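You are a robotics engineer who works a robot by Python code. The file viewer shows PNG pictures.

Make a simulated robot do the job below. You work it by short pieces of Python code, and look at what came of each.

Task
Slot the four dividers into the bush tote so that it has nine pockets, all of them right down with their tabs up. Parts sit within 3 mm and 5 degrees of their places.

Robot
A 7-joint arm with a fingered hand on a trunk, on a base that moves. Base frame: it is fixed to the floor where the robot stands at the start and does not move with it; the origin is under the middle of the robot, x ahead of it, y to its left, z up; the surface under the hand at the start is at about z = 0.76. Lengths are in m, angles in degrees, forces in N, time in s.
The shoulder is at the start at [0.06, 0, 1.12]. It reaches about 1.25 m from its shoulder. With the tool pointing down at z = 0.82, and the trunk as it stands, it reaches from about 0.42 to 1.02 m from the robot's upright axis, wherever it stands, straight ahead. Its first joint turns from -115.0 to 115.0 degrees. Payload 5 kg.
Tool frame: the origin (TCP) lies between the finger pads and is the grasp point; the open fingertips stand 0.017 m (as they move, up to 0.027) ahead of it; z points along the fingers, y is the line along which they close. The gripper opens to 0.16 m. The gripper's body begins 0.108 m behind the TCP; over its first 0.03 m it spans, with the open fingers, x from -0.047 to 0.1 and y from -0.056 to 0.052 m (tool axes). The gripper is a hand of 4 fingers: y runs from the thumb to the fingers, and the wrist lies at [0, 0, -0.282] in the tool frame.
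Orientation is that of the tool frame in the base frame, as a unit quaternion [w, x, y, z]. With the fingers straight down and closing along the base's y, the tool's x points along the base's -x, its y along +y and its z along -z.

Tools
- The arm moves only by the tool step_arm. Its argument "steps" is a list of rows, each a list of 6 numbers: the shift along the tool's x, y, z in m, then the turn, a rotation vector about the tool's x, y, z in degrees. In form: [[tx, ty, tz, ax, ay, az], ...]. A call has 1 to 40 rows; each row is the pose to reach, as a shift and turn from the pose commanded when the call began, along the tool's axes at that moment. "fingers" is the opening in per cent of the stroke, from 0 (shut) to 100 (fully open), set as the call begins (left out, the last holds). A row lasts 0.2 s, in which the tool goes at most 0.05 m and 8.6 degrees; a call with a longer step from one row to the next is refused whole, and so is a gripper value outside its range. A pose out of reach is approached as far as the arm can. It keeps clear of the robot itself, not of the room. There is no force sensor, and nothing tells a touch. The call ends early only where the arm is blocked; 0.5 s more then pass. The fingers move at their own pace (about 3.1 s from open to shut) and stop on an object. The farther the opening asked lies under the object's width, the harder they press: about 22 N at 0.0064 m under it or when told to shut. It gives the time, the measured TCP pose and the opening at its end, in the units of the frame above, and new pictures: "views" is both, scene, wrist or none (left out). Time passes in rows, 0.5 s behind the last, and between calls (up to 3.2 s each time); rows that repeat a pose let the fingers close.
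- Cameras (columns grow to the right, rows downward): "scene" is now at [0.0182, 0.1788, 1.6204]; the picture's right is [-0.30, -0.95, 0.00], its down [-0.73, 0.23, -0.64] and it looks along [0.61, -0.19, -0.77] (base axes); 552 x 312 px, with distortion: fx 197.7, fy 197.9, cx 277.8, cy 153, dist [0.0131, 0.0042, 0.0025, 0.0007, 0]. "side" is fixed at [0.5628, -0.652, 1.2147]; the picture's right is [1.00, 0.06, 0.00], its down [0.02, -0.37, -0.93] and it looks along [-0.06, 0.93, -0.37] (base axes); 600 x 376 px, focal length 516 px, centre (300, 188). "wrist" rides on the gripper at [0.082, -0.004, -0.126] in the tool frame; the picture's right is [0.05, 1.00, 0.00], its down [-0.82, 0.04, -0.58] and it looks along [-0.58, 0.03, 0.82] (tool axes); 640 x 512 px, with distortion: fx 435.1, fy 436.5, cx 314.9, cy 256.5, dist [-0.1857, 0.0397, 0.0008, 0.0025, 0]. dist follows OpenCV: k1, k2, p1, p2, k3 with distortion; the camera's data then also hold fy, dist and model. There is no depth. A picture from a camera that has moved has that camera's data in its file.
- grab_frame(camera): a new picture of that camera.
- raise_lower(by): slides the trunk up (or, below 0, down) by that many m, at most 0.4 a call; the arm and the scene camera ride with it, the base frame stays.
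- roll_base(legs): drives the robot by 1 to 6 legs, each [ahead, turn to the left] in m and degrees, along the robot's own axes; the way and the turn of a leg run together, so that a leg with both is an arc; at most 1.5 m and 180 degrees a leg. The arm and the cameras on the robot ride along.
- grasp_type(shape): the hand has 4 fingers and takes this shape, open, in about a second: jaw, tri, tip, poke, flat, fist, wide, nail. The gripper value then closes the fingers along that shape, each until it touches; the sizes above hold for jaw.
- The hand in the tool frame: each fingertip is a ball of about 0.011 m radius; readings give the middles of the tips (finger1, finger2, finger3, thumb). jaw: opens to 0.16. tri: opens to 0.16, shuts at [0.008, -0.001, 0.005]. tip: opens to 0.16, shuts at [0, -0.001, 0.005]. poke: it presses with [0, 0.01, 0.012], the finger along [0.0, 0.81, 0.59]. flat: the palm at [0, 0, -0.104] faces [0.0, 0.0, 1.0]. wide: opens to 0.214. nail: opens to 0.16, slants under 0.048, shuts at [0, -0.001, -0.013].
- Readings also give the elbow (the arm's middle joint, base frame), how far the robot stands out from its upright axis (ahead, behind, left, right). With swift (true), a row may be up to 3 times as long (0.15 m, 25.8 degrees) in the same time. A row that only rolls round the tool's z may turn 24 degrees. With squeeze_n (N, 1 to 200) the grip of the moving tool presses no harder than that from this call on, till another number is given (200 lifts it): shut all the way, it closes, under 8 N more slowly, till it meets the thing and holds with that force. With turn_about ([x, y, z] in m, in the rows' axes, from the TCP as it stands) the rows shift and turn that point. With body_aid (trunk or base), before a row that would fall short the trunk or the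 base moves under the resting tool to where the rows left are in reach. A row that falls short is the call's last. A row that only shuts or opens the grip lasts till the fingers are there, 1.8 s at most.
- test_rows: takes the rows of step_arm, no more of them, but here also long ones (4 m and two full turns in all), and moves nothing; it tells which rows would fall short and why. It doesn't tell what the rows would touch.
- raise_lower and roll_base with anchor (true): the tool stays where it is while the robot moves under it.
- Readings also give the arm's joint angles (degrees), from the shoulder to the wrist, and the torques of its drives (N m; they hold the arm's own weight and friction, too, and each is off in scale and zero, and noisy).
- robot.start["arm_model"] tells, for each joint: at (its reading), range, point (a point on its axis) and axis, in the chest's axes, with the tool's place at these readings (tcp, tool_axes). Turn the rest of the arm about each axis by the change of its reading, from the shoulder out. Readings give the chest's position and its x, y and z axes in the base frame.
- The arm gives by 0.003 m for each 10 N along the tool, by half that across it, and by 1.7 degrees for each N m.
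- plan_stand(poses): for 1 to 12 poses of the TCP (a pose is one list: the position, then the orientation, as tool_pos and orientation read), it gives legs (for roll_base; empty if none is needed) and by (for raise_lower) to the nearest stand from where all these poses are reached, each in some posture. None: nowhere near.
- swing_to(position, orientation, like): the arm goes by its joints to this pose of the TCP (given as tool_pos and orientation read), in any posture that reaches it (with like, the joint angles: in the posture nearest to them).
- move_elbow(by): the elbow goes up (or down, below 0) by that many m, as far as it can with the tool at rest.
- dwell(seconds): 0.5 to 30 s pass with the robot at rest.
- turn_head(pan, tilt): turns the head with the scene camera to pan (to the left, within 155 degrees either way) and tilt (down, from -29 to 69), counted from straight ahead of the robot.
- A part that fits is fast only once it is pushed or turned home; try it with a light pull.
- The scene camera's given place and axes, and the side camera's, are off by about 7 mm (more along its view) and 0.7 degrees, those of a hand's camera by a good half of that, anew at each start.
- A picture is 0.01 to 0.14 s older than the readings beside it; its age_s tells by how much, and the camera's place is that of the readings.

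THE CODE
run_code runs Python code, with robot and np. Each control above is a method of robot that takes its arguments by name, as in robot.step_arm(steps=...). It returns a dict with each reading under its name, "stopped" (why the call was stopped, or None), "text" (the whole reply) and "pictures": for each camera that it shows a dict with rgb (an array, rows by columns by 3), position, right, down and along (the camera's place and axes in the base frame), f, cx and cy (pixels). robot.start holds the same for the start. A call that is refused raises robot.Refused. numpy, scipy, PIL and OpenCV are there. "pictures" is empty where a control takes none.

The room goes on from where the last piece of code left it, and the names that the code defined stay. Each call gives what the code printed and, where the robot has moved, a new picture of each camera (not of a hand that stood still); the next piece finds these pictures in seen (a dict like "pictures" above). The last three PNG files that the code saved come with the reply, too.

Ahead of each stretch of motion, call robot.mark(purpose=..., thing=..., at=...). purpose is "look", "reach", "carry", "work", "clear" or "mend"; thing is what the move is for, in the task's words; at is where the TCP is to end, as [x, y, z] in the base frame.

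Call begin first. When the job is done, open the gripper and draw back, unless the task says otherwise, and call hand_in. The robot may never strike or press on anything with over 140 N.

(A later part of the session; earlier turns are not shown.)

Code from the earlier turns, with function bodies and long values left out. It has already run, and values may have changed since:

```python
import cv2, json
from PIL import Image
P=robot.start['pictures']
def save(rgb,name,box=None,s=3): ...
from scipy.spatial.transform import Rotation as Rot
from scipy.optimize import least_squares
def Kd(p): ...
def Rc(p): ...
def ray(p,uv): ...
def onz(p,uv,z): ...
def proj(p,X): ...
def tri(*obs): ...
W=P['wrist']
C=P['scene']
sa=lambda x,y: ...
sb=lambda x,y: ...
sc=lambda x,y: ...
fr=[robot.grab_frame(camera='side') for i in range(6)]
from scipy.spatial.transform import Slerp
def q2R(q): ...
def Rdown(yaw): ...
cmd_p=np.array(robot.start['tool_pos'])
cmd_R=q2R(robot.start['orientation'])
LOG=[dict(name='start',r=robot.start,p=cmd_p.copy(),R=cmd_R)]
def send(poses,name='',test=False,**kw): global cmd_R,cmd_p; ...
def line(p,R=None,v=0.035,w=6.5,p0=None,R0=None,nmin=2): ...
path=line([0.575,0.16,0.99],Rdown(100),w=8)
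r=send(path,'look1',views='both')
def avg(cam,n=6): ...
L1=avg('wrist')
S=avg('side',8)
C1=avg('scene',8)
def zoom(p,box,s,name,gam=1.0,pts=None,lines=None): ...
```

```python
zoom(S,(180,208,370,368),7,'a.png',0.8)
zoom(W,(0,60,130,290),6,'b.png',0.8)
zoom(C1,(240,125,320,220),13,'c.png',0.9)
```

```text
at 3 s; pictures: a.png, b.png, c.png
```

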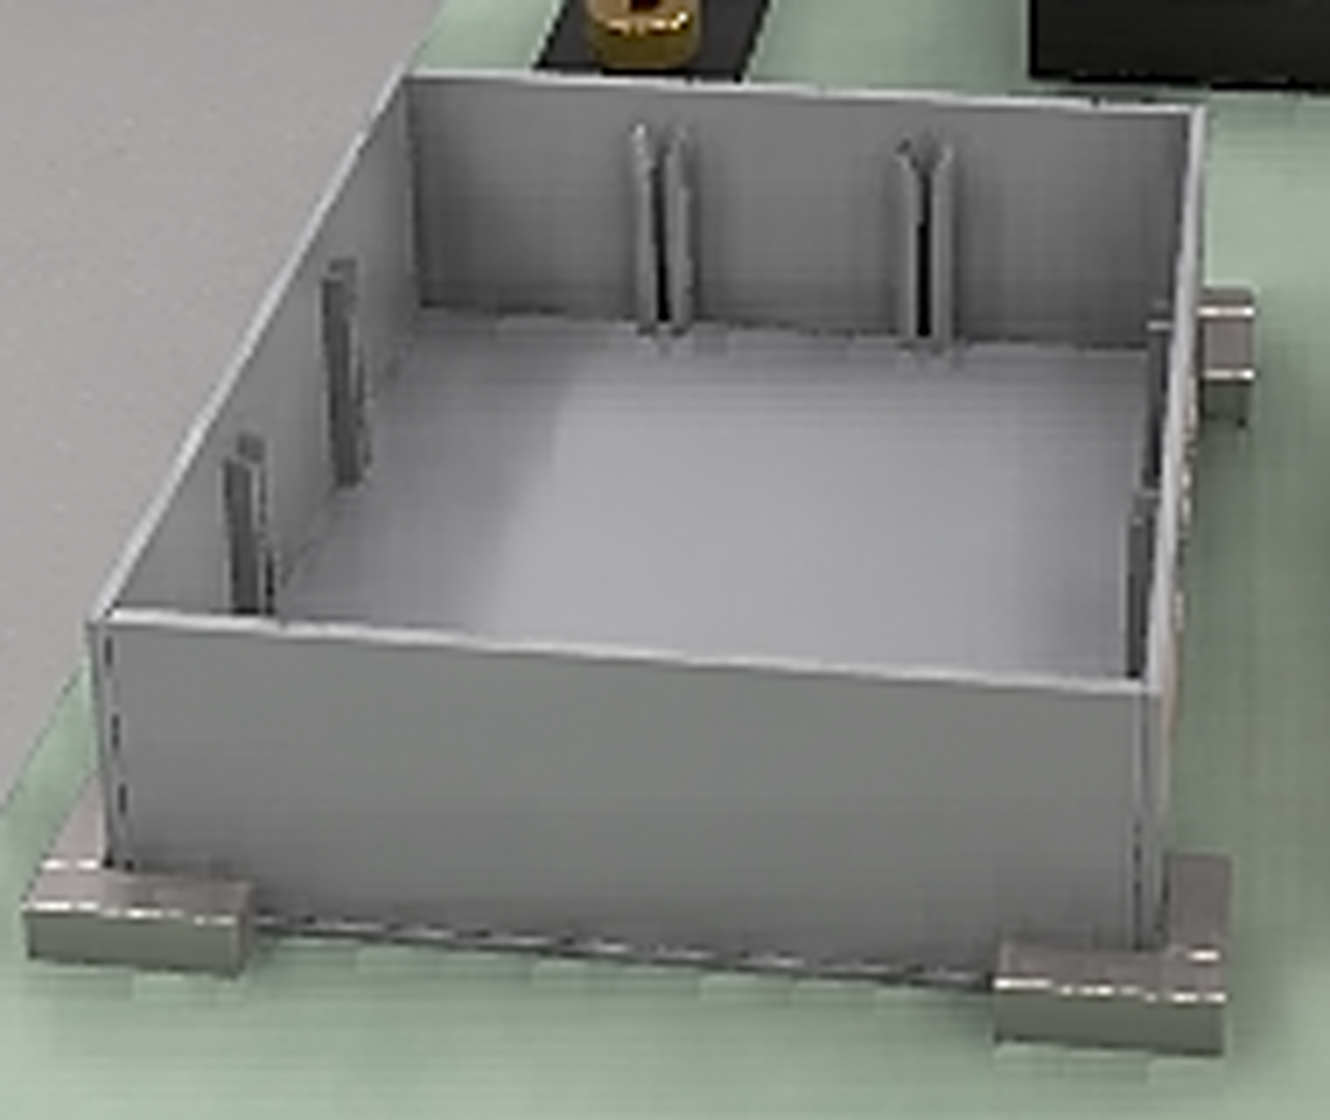

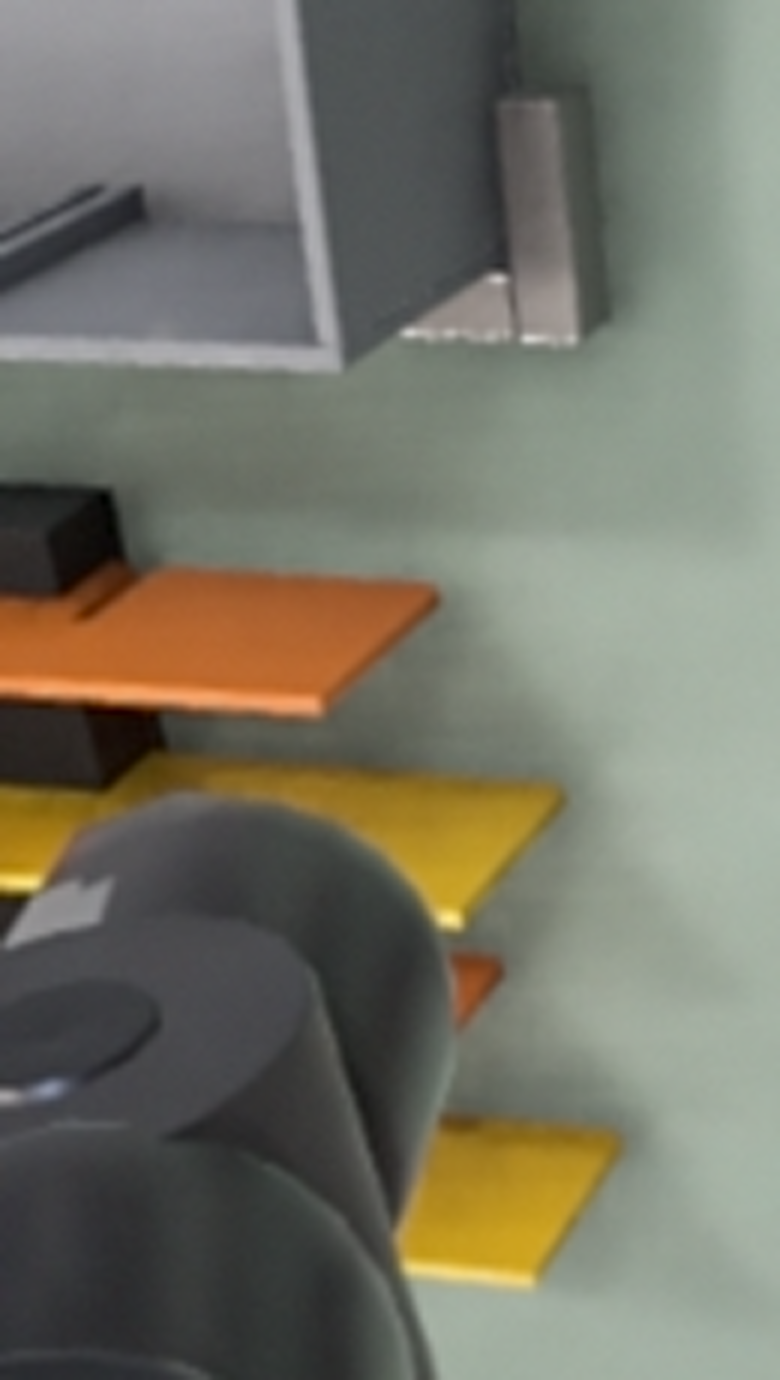

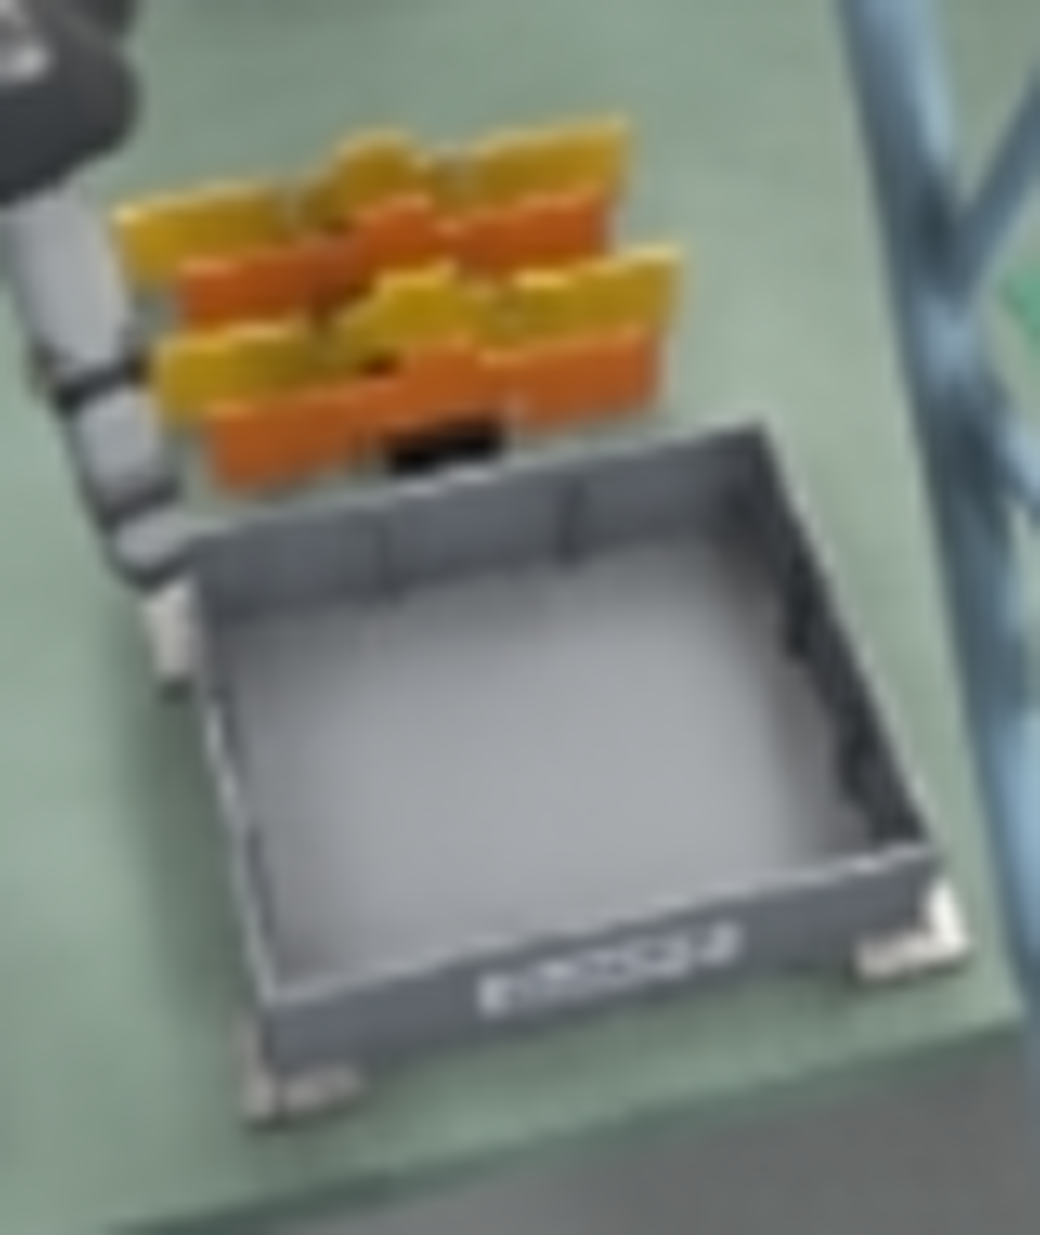

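```python
# parameters: name -> (value, prior sigma)
PR=dict(tx=(.495,.05),ty=(.01,.05),tyaw=(-3.7,5),a=(.098,.02),b=(.118,.02),wt=(.004,.001),zr=(.838,.02),zf=(.764,.02),zt=(.76,.02),
 gu=(.031,.01),gv=(.038,.01),zg=(.825,.02),gd=(.007,.003),gw=(.005,.002),
 Ly=(.112,.02),Lo=(.092,.02),zb=(.762,.02),H=(.065,.02),tw=(.02,.01),th=(.02,.01),dt=(.004,.001),sy=(.038,.01),so=(.031,.01),hs=(.032,.01))
for n,x in zip(['o1','y1','o2','y2'],[.66,.70,.74,.78]):
    PR[n+'x']=(x,.03);PR[n+'y']=(.005,.03);PR[n+'yaw']=(-3,5);PR[n+'lean']=(0,1.)
for c,sp,sr in (('w',.003,.35),('s',.006,.6),('c',.006,.6)):
    for i in range(3): PR[f'{c}p{i}']=(0,sp);PR[f'{c}r{i}']=(0,sr)
PR['spp0']=(-.5,.01);PR['spp1']=(-.5,.01)
CAM={}
def addcam(name,p,kind,sp=.0006,sr=.12):
    CAM[name]=(p,kind)
    if kind=='w':
        for i in range(3): PR[f'{name}_p{i}']=(0,sp);PR[f'{name}_r{i}']=(0,sr)
addcam('W',W,'w');addcam('L1',L1,'w');addcam('S',S,'s');addcam('C',C1,'c')
def cam(name,v):
    p,k=CAM[name]; R=Rc(p); U,_,Vt=np.linalg.svd(R); R=U@Vt
    dp=np.array([v[f'{k}p{i}'] for i in range(3)]); dr=np.array([v[f'{k}r{i}'] for i in range(3)])
    pos=p['position']+R.T@dp; R=Rot.from_rotvec(np.radians(dr)).as_matrix()@R
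    if k=='w' and f'{name}_p0' in v:
        e=np.array([v[f'{name}_p{i}'] for i in range(3)]); er=Rot.from_rotvec(np.radians([v[f'{name}_r{i}'] for i in range(3)])).as_matrix()
        tcp=pos+R[2]*0.15
        pos=tcp+er@(pos-tcp)+e; R=R@er.T
    q=dict(p); q.update(position=pos,right=R[0],down=R[1],along=R[2]); 
    if k=='s': q['cx']=p['cx']+v['spp0'];q['cy']=p['cy']+v['spp1']
    return q
def TT(v,u,w,z):
    c,s=np.cos(np.radians(v['tyaw'])),np.sin(np.radians(v['tyaw']))
    return np.array([v['tx']+c*u-s*w,v['ty']+s*u+c*w,z])
def DD(v,n,l,h,t=0):
    c,s=np.cos(np.radians(v[n+'yaw'])),np.sin(np.radians(v[n+'yaw'])); u=t+h*np.radians(v[n+'lean'])
    return np.array([v[n+'x']+c*u-s*l,v[n+'y']+s*u+c*l,v['zb']+h])
LL=lambda v,n:v['Ly'] if n[0]=='y' else v['Lo']
def rim(i,j): return lambda v:TT(v,i*v['a'],j*v['b'],v['zr'])
def rimin(i,j): return lambda v:TT(v,i*(v['a']-v['wt']),j*(v['b']-v['wt']),v['zr'])
def flo(i,j): return lambda v:TT(v,i*(v['a']-v['wt']),j*(v['b']-v['wt']),v['zf'])
def dtop(n,j): return lambda v:DD(v,n,j*LL(v,n),v['H'])
def dbot(n,j): return lambda v:DD(v,n,j*LL(v,n),0)
def dtab(n,j): return lambda v:DD(v,n,j*v['tw'],v['H']+v['th'])
def dsh(n,j): return lambda v:DD(v,n,j*v['tw'],v['H'])
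def dslot(n,j,t=0): return lambda v:DD(v,n,j*(v['sy'] if n[0]=='y' else v['so']),v['hs'],t*v['dt']/2)
def gtop(i,j,k): return lambda v:TT(v,i*v['gu']+k*v['gw'],j*(v['b']-v['wt']-v['gd']),v['zg'])
def gbot(i,j): return lambda v:TT(v,i*v['gu'],j*(v['b']-v['wt']-v['gd']),v['zf'])
def xtop(i,j,k): return lambda v:TT(v,i*(v['a']-v['wt']-v['gd']),j*v['gv']+k*v['gw'],v['zg'])
OBS=[]
def add(c,box,s,lst,sig=.5):
    for f,x,y in lst: OBS.append((c,f,np.array([box[0]+(x+.5)/s-.5,box[1]+(y+.5)/s-.5]),sig))
add('L1',(315,165),5,[(dbot('o1',1),404,90),(dtop('o1',1),459,221),(dsh('o1',1),284,597),(dtab('o1',1),282,664),(dtab('o1',-1),214,800),(dtop('o1',-1),72,1019),
 (dbot('y1',1),657,57),(dtop('y1',1),744,186),(dsh('y1',1),491,652),(dtab('y1',1),499,714),(dtab('y1',-1),421,846),(dtop('y1',-1),222,1112),(dslot('y1',1),508,476),(dslot('y1',-1,-1),340,786),
 (dbot('o2',1),807,214),(dtop('o2',1),899,355),(dsh('o2',1),690,699),(dtab('o2',1),700,762),(dtab('o2',-1),618,887),(dtop('o2',-1),431,1086),(dslot('o2',1,-1),680,558),(dslot('o2',-1,-1),530,798),
 (dbot('y2',1),1038,184),(dsh('y2',1),872,743),(dtab('y2',1),886,804),(dtab('y2',-1),803,925),(dtop('y2',-1),560,1172),(dslot('y2',1),882,578),(dslot('y2',-1),692,857),(dslot('o1',1,-1),283,448),(dslot('o1',-1,-1),159,716)])
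add('L1',(45,40),4,[(rim(-1,1),33,208),(rim(1,1),1166,502),(rim(1,-1),852,1368),(rimin(1,1),1143,513),(rimin(1,-1),846,1358),(rimin(-1,1),52,232),(flo(-1,-1),187,1012),(flo(1,-1),866,1175),
 (gtop(-1,-1,-1),328,1200),(gtop(-1,-1,1),368,1209),(gtop(1,-1,-1),586,1262),(gtop(1,-1,1),625,1271),(gbot(-1,-1),410,1050),(gbot(1,-1),645,1107),(xtop(-1,1,1),105,578),(xtop(-1,1,-1),102,618),(xtop(-1,-1,1),113,893),(xtop(-1,-1,-1),110,923),
 (xtop(1,1,1),1003,806),(xtop(1,1,-1),989,846),(xtop(1,-1,1),908,1088),(xtop(1,-1,-1),898,1116)],.6)
add('S',(370,228),8,[(dtop('o1',1),176,101),(dtop('y1',1),366,62),(dtop('o2',1),577,121),(dtop('y2',1),767,88),(dbot('o1',-1),200,895),(dbot('y1',-1),457,993),(dbot('o2',-1),693,935),(dbot('y2',-1),973,1030),
 (dtop('o1',-1),219,657),(dtop('y1',-1),485,752),(dtop('o2',-1),731,697),(dtop('y2',-1),1018,790),(dtab('o1',-1),206,320),(dtab('y1',-1),433,335),(dtab('o2',-1),666,352),(dtab('y2',-1),904,367),(dtab('y1',1),414,240),(dtab('o2',1),643,257),(dtab('y2',1),868,268)])
add('S',(180,208),7,[(rim(-1,1),397,68),(rim(1,1),1205,104),(rim(1,-1),1162,696),(rim(-1,-1),86,624),(flo(-1,1),420,312),(gtop(-1,1,-1),640,133),(gtop(-1,1,1),683,135),(gtop(1,1,-1),903,147),(gtop(1,1,1),947,149),(gbot(-1,1),664,332),(gbot(1,1),924,346)])
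add('W',(0,60),6,[(rim(1,1),343,371),(rimin(1,1),318,345),(dtop('o1',1),324,707),(dbot('o1',1),438,594),(dtop('y1',1),462,918),(dbot('y1',1),566,793),(dbot('o2',1),502,964),(dbot('y2',1),623,1140),(dtop('y2',1),535,1279),(dslot('o1',1,-1),76,618)])
add('C',(240,125),13,[(rim(1,-1),765,420),(rim(-1,-1),940,852),(rim(-1,1),265,1003),(dtop('y2',1),112,215),(dtop('y2',-1),628,120),(dtop('y1',-1),682,250),(dtop('y1',1),155,348),(dtop('o1',1),208,412),(dtop('o1',-1),662,328)],.6)
EXTRA=[]
def solve(v0=None,verbose=True):
    names=list(PR); mu=np.array([PR[n][0] for n in names],float); sg=np.array([PR[n][1] for n in names],float)
    x0=np.array([((v0.get(n,PR[n][0]) if v0 else PR[n][0])-PR[n][0])/PR[n][1] for n in names])
    def res(x):
        v=dict(zip(names,mu+x*sg)); out=[]
        for c in CAM:
            ob=[o for o in OBS if o[0]==c]
            if not ob: continue
            uv=proj(cam(c,v),np.array([o[1](v) for o in ob]))
            e=((uv-np.array([o[2] for o in ob]))/np.array([o[3] for o in ob])[:,None]).ravel()
            out.append(np.sign(e)*np.sqrt(8*(np.sqrt(1+e*e/4)-1)))
        for f in EXTRA: out.append(np.atleast_1d(f(v)))
        return np.r_[np.concatenate(out),x]
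    s=least_squares(res,x0,method='lm'); v=dict(zip(names,mu+s.x*sg))
    sd=dict(zip(names,np.sqrt(np.diag(np.linalg.inv(s.jac.T@s.jac)))*sg))
    if verbose:
        print('cost',s.cost,'n',len(s.fun)); print('; '.join(f'{n} {v[n]:.4f}±{sd[n]:.4f}' for n in names if '_' not in n))
        for c in CAM:
            ob=[o for o in OBS if o[0]==c]
            if ob:
                e=proj(cam(c,v),np.array([o[1](v) for o in ob]))-np.array([o[2] for o in ob]); print(c,'rms',np.sqrt((e**2).mean()).round(2),'max',np.abs(e).max().round(2),np.abs(e).max(1).argmax())
    return v,sd
V,SD=solve()
```

```text
cost 87.5760057605834 n 276
tx 0.4960±0.0013; ty 0.0165±0.0015; tyaw -3.9379±0.2337; a 0.0983±0.0006; b 0.1191±0.0007; wt 0.0034±0.0002; zr 0.8384±0.0032; zf 0.7724±0.0034; zt 0.7600±0.0200; gu 0.0323±0.0003; gv 0.0388±0.0003; zg 0.8263±0.0032; gd 0.0044±0.0003; gw 0.0049±0.0002; Ly 0.1140±0.0007; Lo 0.0946±0.0006; zb 0.7757±0.0034; H 0.0468±0.0005; tw 0.0167±0.0002; th 0.0150±0.0003; dt 0.0033±0.0005; sy 0.0389±0.0004; so 0.0324±0.0003; hs 0.0231±0.0005; o1x 0.6592±0.0017; o1y 0.0054±0.0017; o1yaw -3.8236±0.2607; o1lean 0.5536±0.3849; y1x 0.6988±0.0018; y1y 0.0026±0.0018; y1yaw -3.7548±0.2535; y1lean 0.5367±0.3863; o2x 0.7385±0.0020; o2y -0.0003±0.0019; o2yaw -3.8567±0.2708; o2lean 0.6562±0.4120; y2x 0.7779±0.0022; y2y -0.0028±0.0020; y2yaw -3.7282±0.2663; y2lean 0.8163±0.4342; wp0 0.0032±0.0012; wr0 -0.3566±0.1397; wp1 0.0017±0.0018; wr1 -0.5229±0.1732; wp2 0.0050±0.0022; wr2 -0.1730±0.2010; sp0 0.0009±0.0037; sr0 0.5745±0.1250; sp1 -0.0079±0.0031; sr1 -0.0693±0.2222; sp2 0.0010±0.0048; sr2 -0.4306±0.1573; cp0 -0.0015±0.0050; cr0 -0.0111±0.2891; cp1 -0.0010±0.0050; cr1 0.1316±0.2883; cp2 -0.0033±0.0048; cr2 -0.0617±0.3660; spp0 -0.5000±0.0100; spp1 -0.5000±0.0100
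W rms 0.29 max 0.68 2
L1 rms 0.68 max 1.9 42
S rms 0.26 max 0.63 19
C rms 0.3 max 0.83 6
at 3 s; pictures: none, as the robot has not moved
```

```python
def seg(a,b,n=8): return np.linspace(a,b,n)
def divlines(v,n,F=None):
    L=LL(v,n);H=v['H'];tw=v['tw'];th=v['th']; out=[]
    ol=[(-L,0),(L,0),(L,H),(tw,H),(tw,H+th),(-tw,H+th),(-tw,H),(-L,H),(-L,0)]
    F=F or (lambda l,h,t:DD(v,n,l,h,t))
    for t in(-v['dt']/2,v['dt']/2):
        for a,b in zip(ol[:-1],ol[1:]): out.append(seg(F(*a,t),F(*b,t)))
    return out
def totelines(v):
    out=[];cs=[(1,1),(1,-1),(-1,-1),(-1,1),(1,1)]
    for f in(rim,rimin,flo):
        for a,b in zip(cs[:-1],cs[1:]): out.append(seg(f(*a)(v),f(*b)(v),16))
    for i in(-1,1):
        for j in(-1,1):
            out.append(seg(gtop(i,j,0)(v),gbot(i,j)(v)));out.append(seg(gtop(i,j,-1)(v),gtop(i,j,1)(v)))
            p=xtop(i,j,0)(v);out.append(seg(p,[p[0],p[1],v['zf']]));out.append(seg(xtop(i,j,-1)(v),xtop(i,j,1)(v)))
    return out
q=cam('L1',V)
ls=[proj(q,l) for l in totelines(V)+sum([divlines(V,n) for n in['o1','y1','o2','y2']],[])]
zoom(L1,(315,165,555,410),5,'a.png',0.8,lines=ls)
zoom(L1,(45,40,365,390),4,'b.png',0.7,lines=ls)
for k,o in enumerate([o for o in OBS if o[0]=='L1']): print(k,o[2].round(1),(proj(q,o[1](V))[0]-o[2]).round(1))
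```

```text
0 [395.4 182.6] [ 0.5 -0.4]
1 [406.4 208.8] [-0.1  0. ]
2 [371.4 284. ] [-1.8  1.4]
3 [371.  297.4] [ 0.7 -0.6]
4 [357.4 324.6] [0.2 0.2]
5 [329.  368.4] [ 0.  -0.4]
6 [446. 176.] [ 0.6 -0.3]
7 [463.4 201.8] [-0.6 -0.2]
8 [412.8 295. ] [-1.4  0.6]
9 [414.4 307.4] [ 0.3 -0.4]
10 [398.8 333.8] [0.2 0.1]
11 [359. 387.] [ 0.1 -0.4]
12 [416.2 259.8] [0.3 0.3]
13 [382.6 321.8] [-0.6 -0.8]
14 [476.  207.4] [0.  0.1]
15 [494.4 235.6] [-0.2 -0.1]
16 [452.6 304.4] [-1.7  0.8]
17 [454.6 317. ] [ 0.7 -0.4]
18 [438.2 342. ] [-0.1  0.4]
19 [400.8 381.8] [0. 0.]
20 [450.6 276.2] [-0.2 -0.6]
21 [420.6 324.2] [0.1 0.3]
22 [522.2 201.4] [ 0.3 -0.1]
23 [489.  313.2] [-1.3  0.6]
24 [491.8 325.4] [ 1.2 -0.3]
25 [475.2 349.6] [-0.4  0.2]
26 [426.6 399. ] [-0.2 -0.7]
27 [491.  280.2] [ 0.2 -0.2]
28 [453. 336.] [0.3 0.5]
29 [371.2 254.2] [-0.1  0.5]
30 [346.4 307.8] [ 0.2 -0.2]
31 [52.9 91.6] [ 0.8 -0.2]
32 [336.1 165.1] [ 0.3 -0.5]
33 [257.6 381.6] [0.8 1.3]
34 [330.4 167.9] [-0.3 -0.2]
35 [256.1 379.1] [-0.4  1. ]
36 [57.6 97.6] [ 0.5 -0.3]
37 [ 91.4 292.6] [ 0.1 -0.7]
38 [261.1 333.4] [ 0.4 -0.9]
39 [126.6 339.6] [ 0.2 -1.5]
40 [136.6 341.9] [-0.1 -1.4]
41 [191.1 355.1] [-0.  -1.8]
42 [200.9 357.4] [-0.1 -1.9]
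43 [147.1 302.1] [0.4 0.8]
44 [205.9 316.4] [0.2 0.5]
45 [ 70.9 184.1] [-0.8  0.5]
46 [ 70.1 194.1] [-0.1  1.4]
47 [ 72.9 262.9] [-1.4  0.4]
48 [ 72.1 270.4] [-0.3  1.5]
49 [295.4 241.1] [0.  0.3]
50 [291.9 251.1] [0.2 0.2]
51 [271.6 311.6] [0.1 0.3]
52 [269.1 318.6] [0.1 1. ]
at 3 s; pictures: a.png, b.png
```

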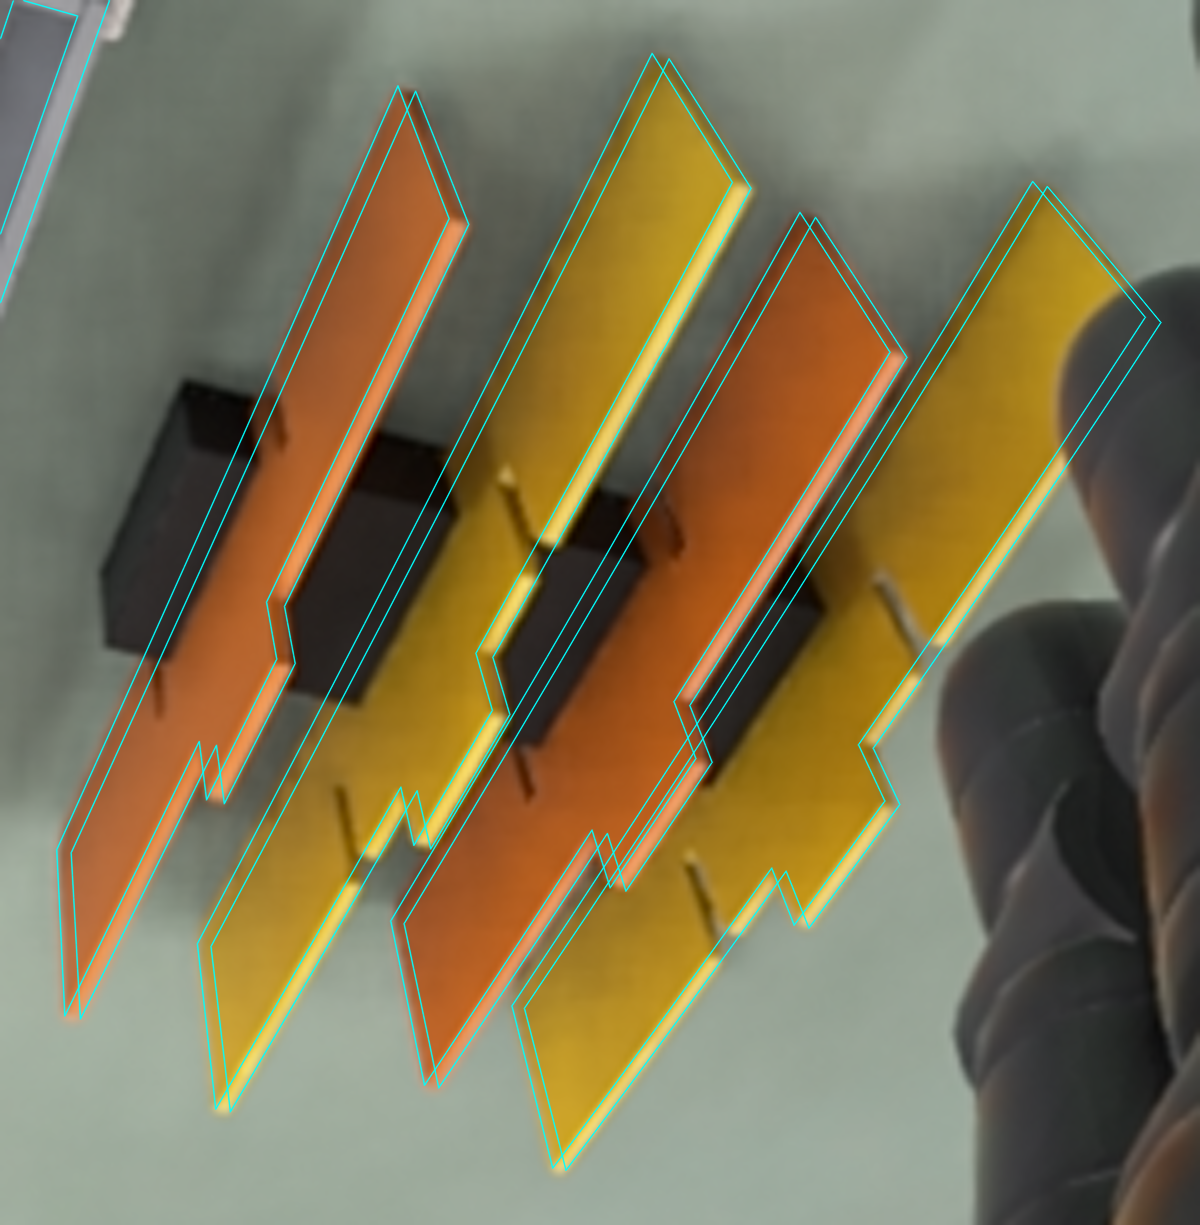

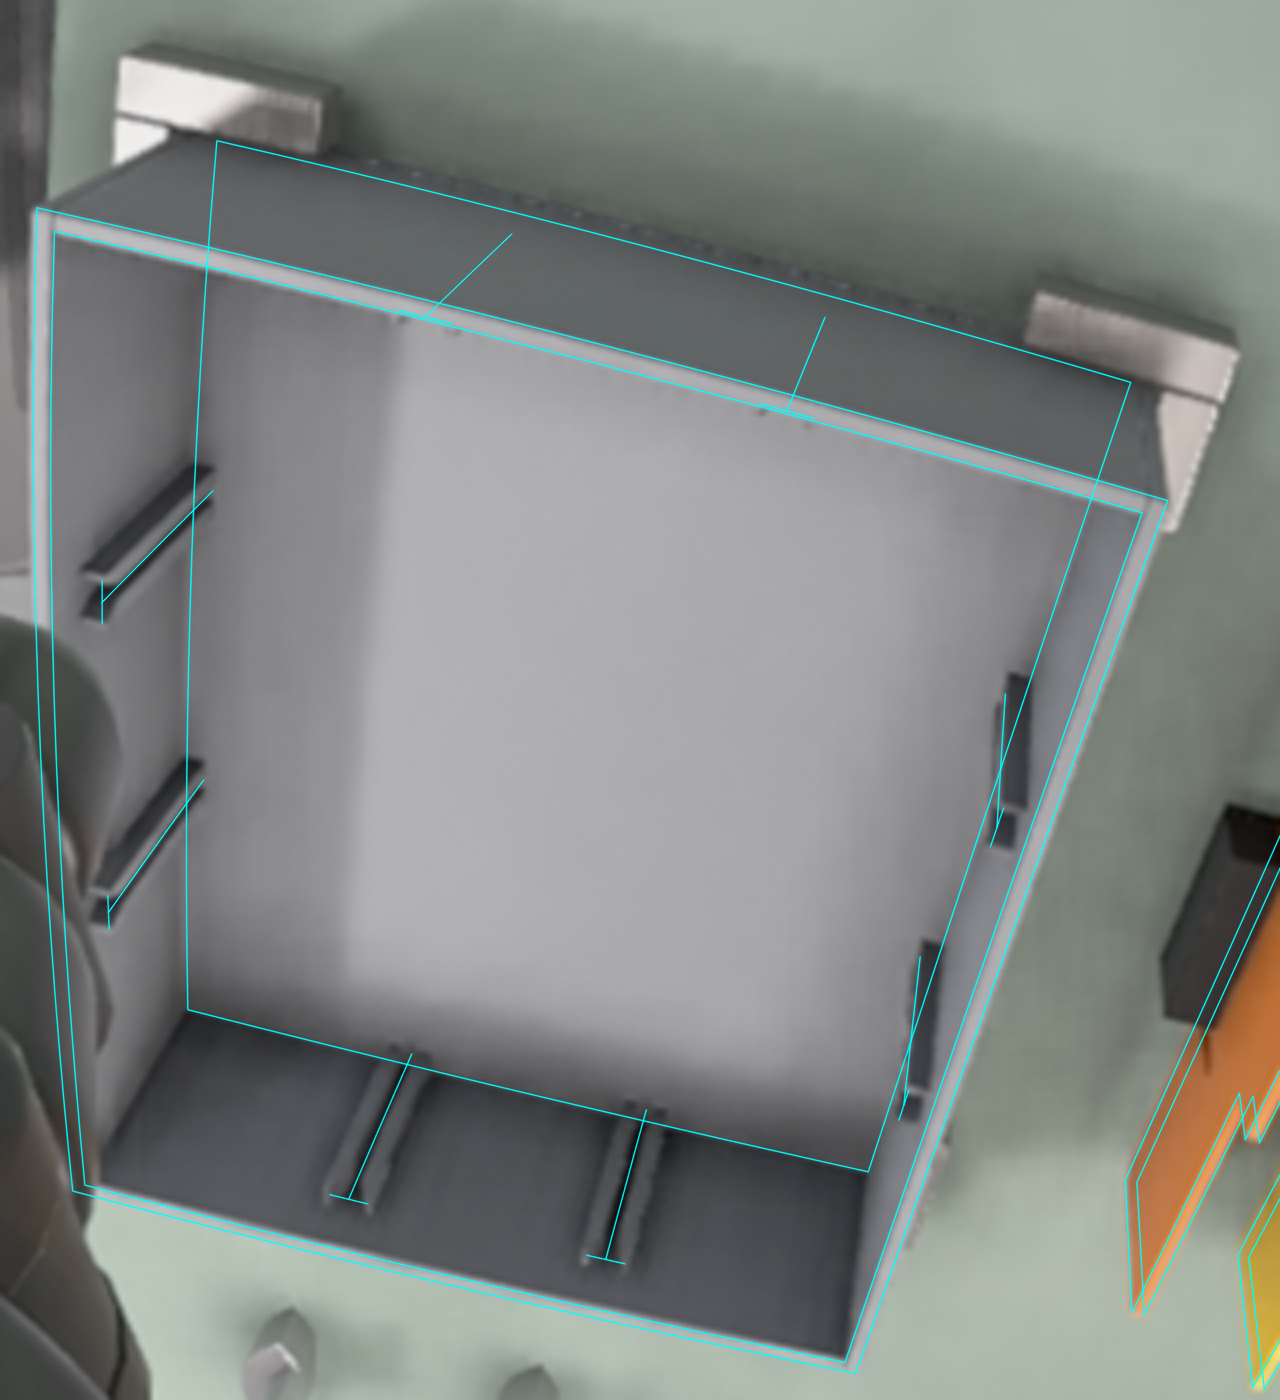

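```python
qs=cam('S',V);qc=cam('C',V)
print('table back edge',onz(qs,(598,288),.77),onz(qs,(530,195),.77))
print('sill',tri((qs,(522,80)),(qc,(190,104))))
robot.mark(purpose='reach',thing='first yellow divider',at=[0.699,0.003,0.835])
r=robot.grasp_type(shape='tip'); print(r['text'])
zoom(C1,(130,40,440,160),4,'a.png')
```

```text
table back edge [0.9813 0.0563 0.77  ] [1.0044 0.4211 0.77  ]
sill (array([0.9213, 0.3509, 1.0318]), [0.0031, 0.0031])
clock: 4.0
tool_pos: [0.5753, 0.1621, 0.9902]
orientation: [-0.001, 0.641, 0.768, -0.002]
width: 0.1598
shape: tip
fingertips: [[0.0295, 0.1225, -0.013], [0.0007, 0.0903, 0.0058], [-0.03, 0.1221, -0.0134], [0.0001, -0.0927, 0.0044]]
joint angles: [-11.7, 18.2, 6.8, 119.2, -3.4, 43.0, 10.3]
joint torques: [-1.44, -25.35, 1.39, -15.27, 0.44, 0.37, -0.8]
elbow: [0.2522, 0.0465, 1.5798]
trunk travel left (down, up): [-0.475, 0.515]
robot x, y, heading: [0.0013, -0.0004, -0.0]
stands out: [0.717, 0.31, 0.35, 0.35]
chest position: [0.0005, 0.0014, 1.1197]
chest axes: [[1.0, 0.0, -0.0001], [0.0, 1.0, -0.0001], [0.0001, 0.0001, 1.0]]
head pan, tilt: [-17.5, 50.3]
at 4 s; pictures: scene, wrist, side, a.png
```

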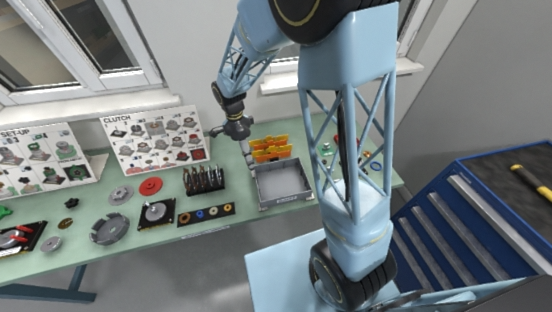

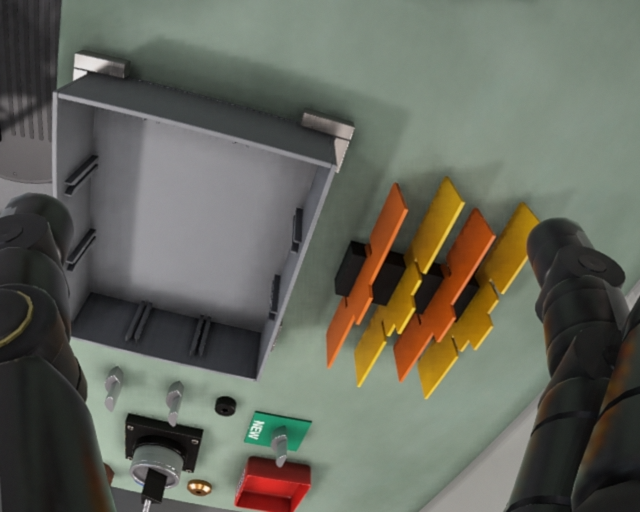

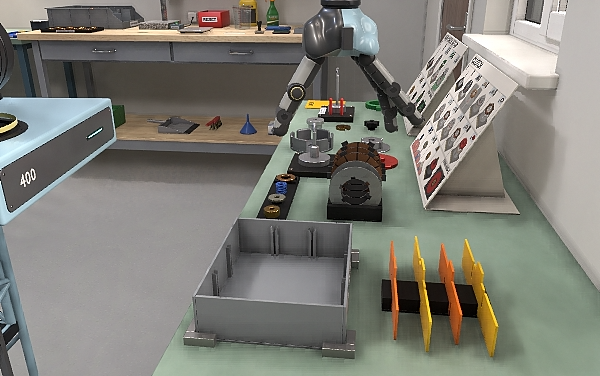

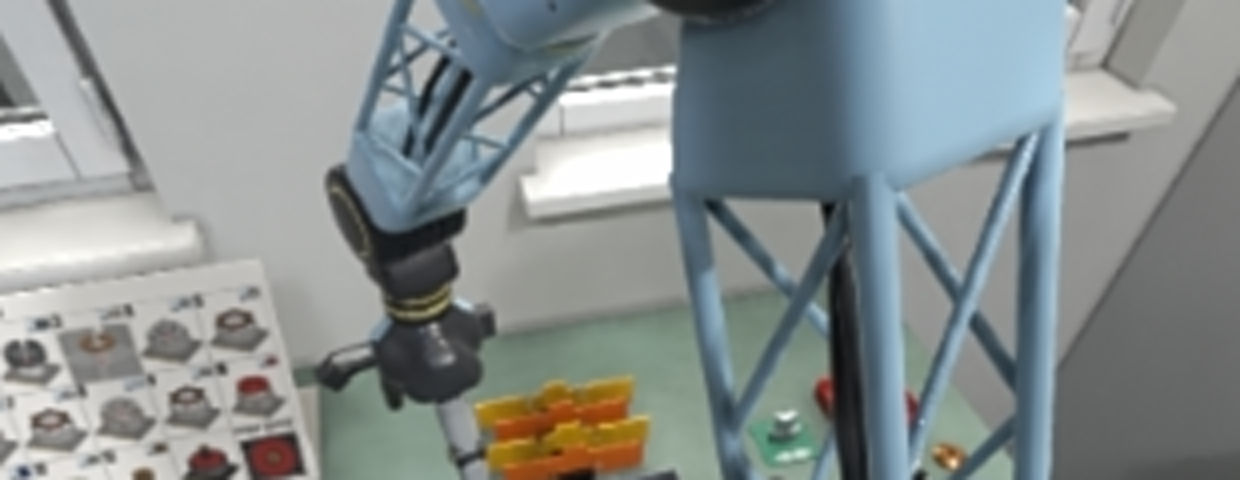

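```python
L1b=avg('wrist',4); S1b=avg('side',6); r1b=r
PIN=np.array([0,-.001,.005]); TILT=-4.5
def Rg(yaw,tilt=None,pitch=0): return Rdown(yaw)*Rot.from_rotvec(np.radians([0,pitch,0]))*Rot.from_rotvec(np.radians([TILT if tilt is None else tilt,0,0]))
def tcp_for(pin,R): return np.array(pin)-R.apply(PIN)
def bez(pts,R1,v=0.035,w=6.5,p0=None,R0=None,rs=(0,1)):
    # smooth Bezier path from the commanded pose by the control points pts
    p0=cmd_p if p0 is None else p0; R0=cmd_R if R0 is None else R0
    C=np.array([p0]+[np.array(p,float) for p in pts]); t=np.linspace(0,1,400)
    from scipy.special import comb
    m=len(C)-1; B=sum(comb(m,k)*(t**k*(1-t)**(m-k))[:,None]*C[k] for k in range(m+1))
    s=np.r_[0,np.cumsum(np.linalg.norm(np.diff(B,axis=0),axis=1))]
    a=np.degrees((R0.inv()*R1).magnitude())/(rs[1]-rs[0])
    n=max(3,int(np.ceil(1.25*max(s[-1]/v,a/w)))); sl=Slerp([0,1],Rot.concatenate([R0,R1])); out=[]
    for i in range(1,n+1):
        u=i/n; u=.5*u+.5*(3*u*u-2*u**3)
        out.append((np.array([np.interp(u*s[-1],s,B[:,k]) for k in range(3)]),sl(float(np.clip((u-rs[0])/(rs[1]-rs[0]),0,1)))))
    return out
R1=Rg(90-3.85); p1=tcp_for([0.699,0.003,0.872],R1)
path=bez([[0.69,0.015,0.95],p1],R1,v=0.022)
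print(len(path),send(path,test=True)['text'])
robot.mark(purpose='reach',thing='first yellow divider',at=[0.699,0.003,0.835])
r=send(path,'pre_y1',fingers=11); print(r['fingertips'])
L2=avg('wrist'); S2=avg('side',8); r2=r
zoom(L2,(0,0,640,512),2,'a.png',0.8)
zoom(S2,(340,130,560,370),5,'b.png',0.8)
```

```text
14 every row is in reach
fingertips at the last pose, as now bent (base frame): [[0.821, 0.026, 0.9], [0.789, -0.002, 0.879], [0.817, -0.034, 0.901], [0.607, 0.01, 0.867]]
pre_y1 rows 14 stopped None t 7.3 cmd [0.6996 0.003  0.8771] pos [0.6999, 0.0035, 0.8786] d(mm) [0.3 0.5 1.5] rot err [-0.17 -0.04 -0.05] w 0.015
[[0.03, 0.121, -0.012], [-0.0003, 0.0092, 0.0023], [-0.0296, 0.121, -0.0125], [-0.0001, -0.0178, 0.0019]]
at 7 s; pictures: scene, wrist, side, a.png, b.png
```

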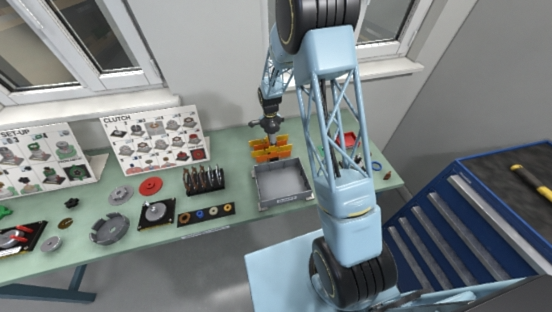

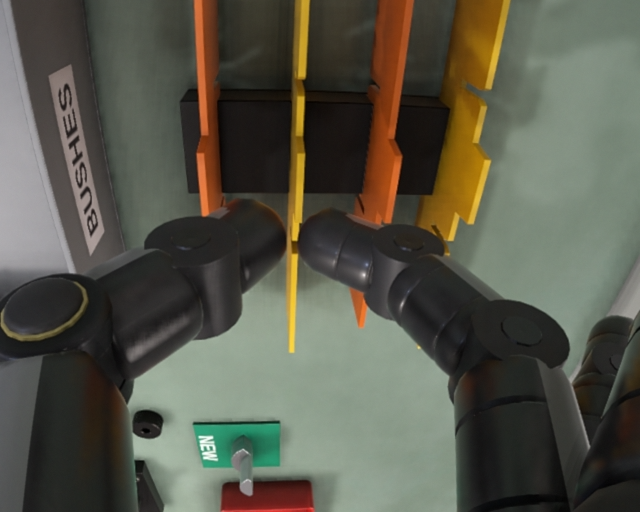

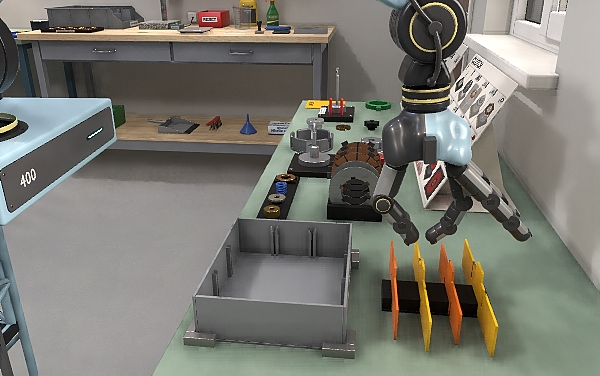

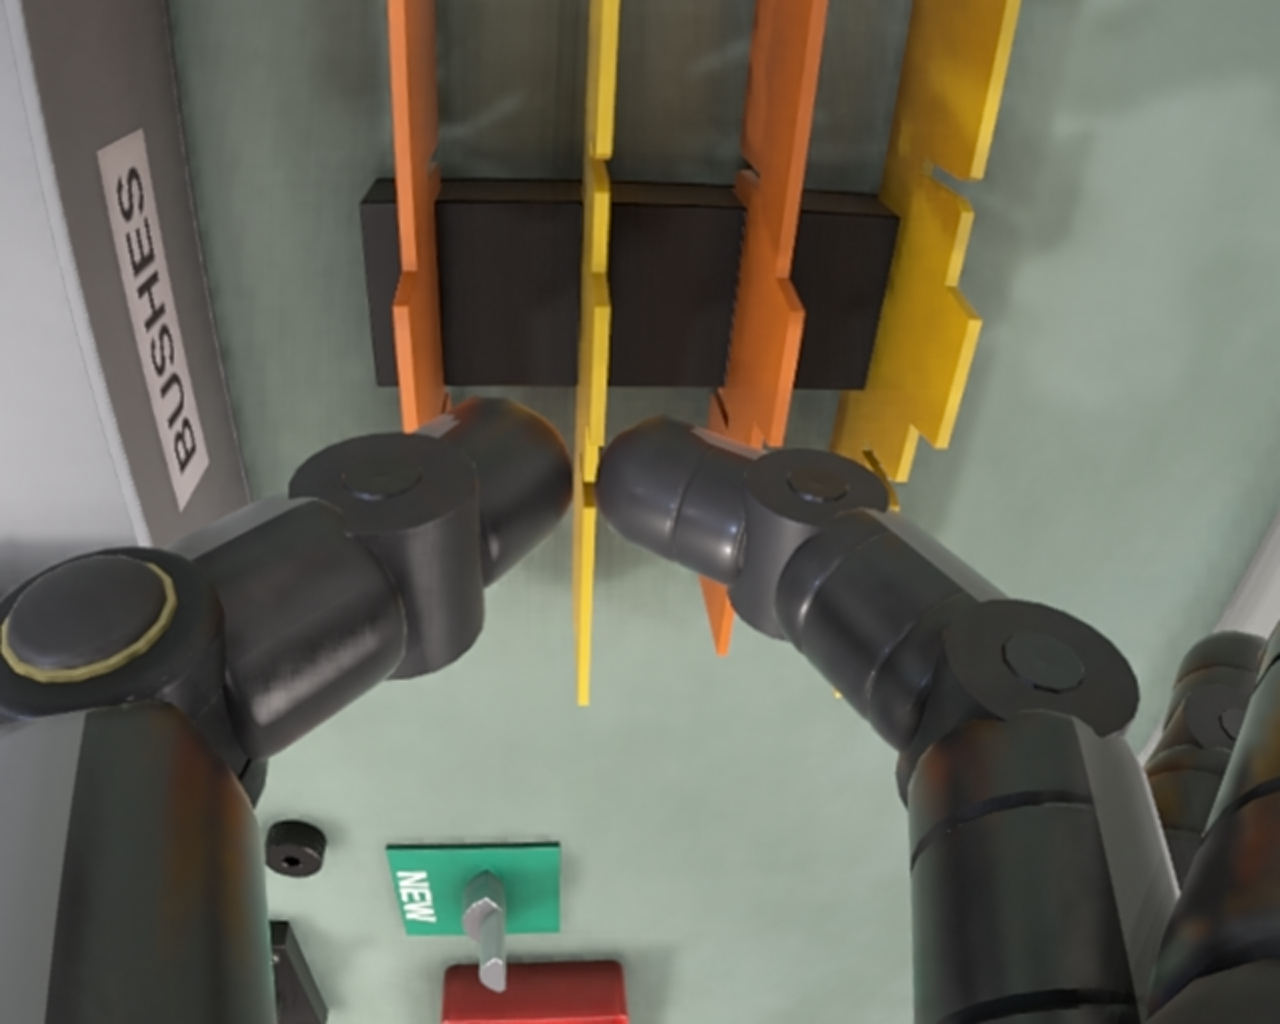

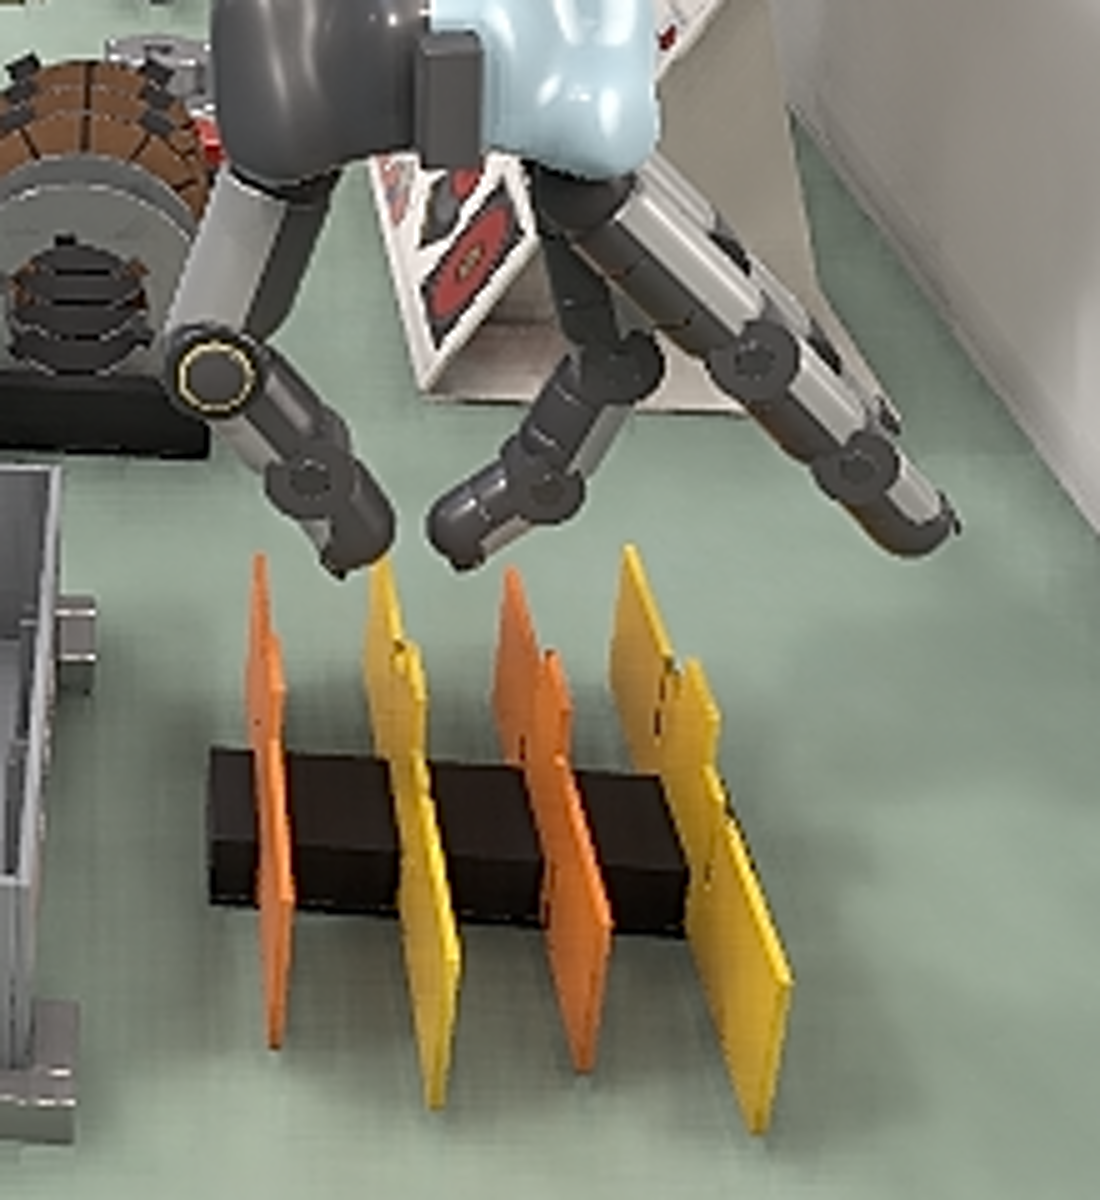

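```python
print(r2['text'])
t=robot.test_rows(steps=[[0,0,0,0,0,0]]); print(t)
zoom(L2,(170,60,510,360),4,'a.png',0.7)
zoom(S2,(370,185,480,260),10,'b.png',0.8)
zoom(seen['wrist'],(170,160,430,330),4,'c.png',0.7)
```

```text
clock: 7.3
tool_pos: [0.6999, 0.0035, 0.8786]
orientation: [0.03, 0.73, 0.682, 0.026]
width: 0.015
shape: tip
fingertips: [[0.03, 0.121, -0.012], [-0.0003, 0.0092, 0.0023], [-0.0296, 0.121, -0.0125], [-0.0001, -0.0178, 0.0019]]
joint angles: [-0.3, 34.0, 0.4, 110.7, -1.6, 30.7, 5.8]
joint torques: [-1.85, -33.85, 0.8, -13.97, 0.35, 0.17, -0.84]
elbow: [0.3753, 0.0023, 1.5096]
joints allow a turn about the tool's z of: [220.0, -230.0]
trunk travel left (down, up): [-0.475, 0.515]
robot x, y, heading: [0.0013, -0.0004, -0.0]
stands out: [0.836, 0.31, 0.35, 0.35]
chest position: [0.0003, 0.0013, 1.1197]
chest axes: [[1.0, 0.0, 0.0001], [0.0, 1.0, -0.0001], [-0.0001, 0.0001, 1.0]]
head pan, tilt: [-17.5, 50.3]
{'stopped': None, 'text': 'every row is in reach\nfingertips at the last pose, as now bent (base frame): [[0.82, 0.026, 0.899], [0.708, 0.004, 0.876], [0.816, -0.034, 0.899], [0.681, 0.005, 0.874]]', 'every row is in reach': '', 'fingertips at the last pose, as now bent (base frame)': [[0.82, 0.026, 0.899], [0.708, 0.004, 0.876], [0.816, -0.034, 0.899], [0.681, 0.005, 0.874]], 'pictures': {}}
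at 7 s; pictures: scene, wrist, side, a.png, b.png, c.png
```

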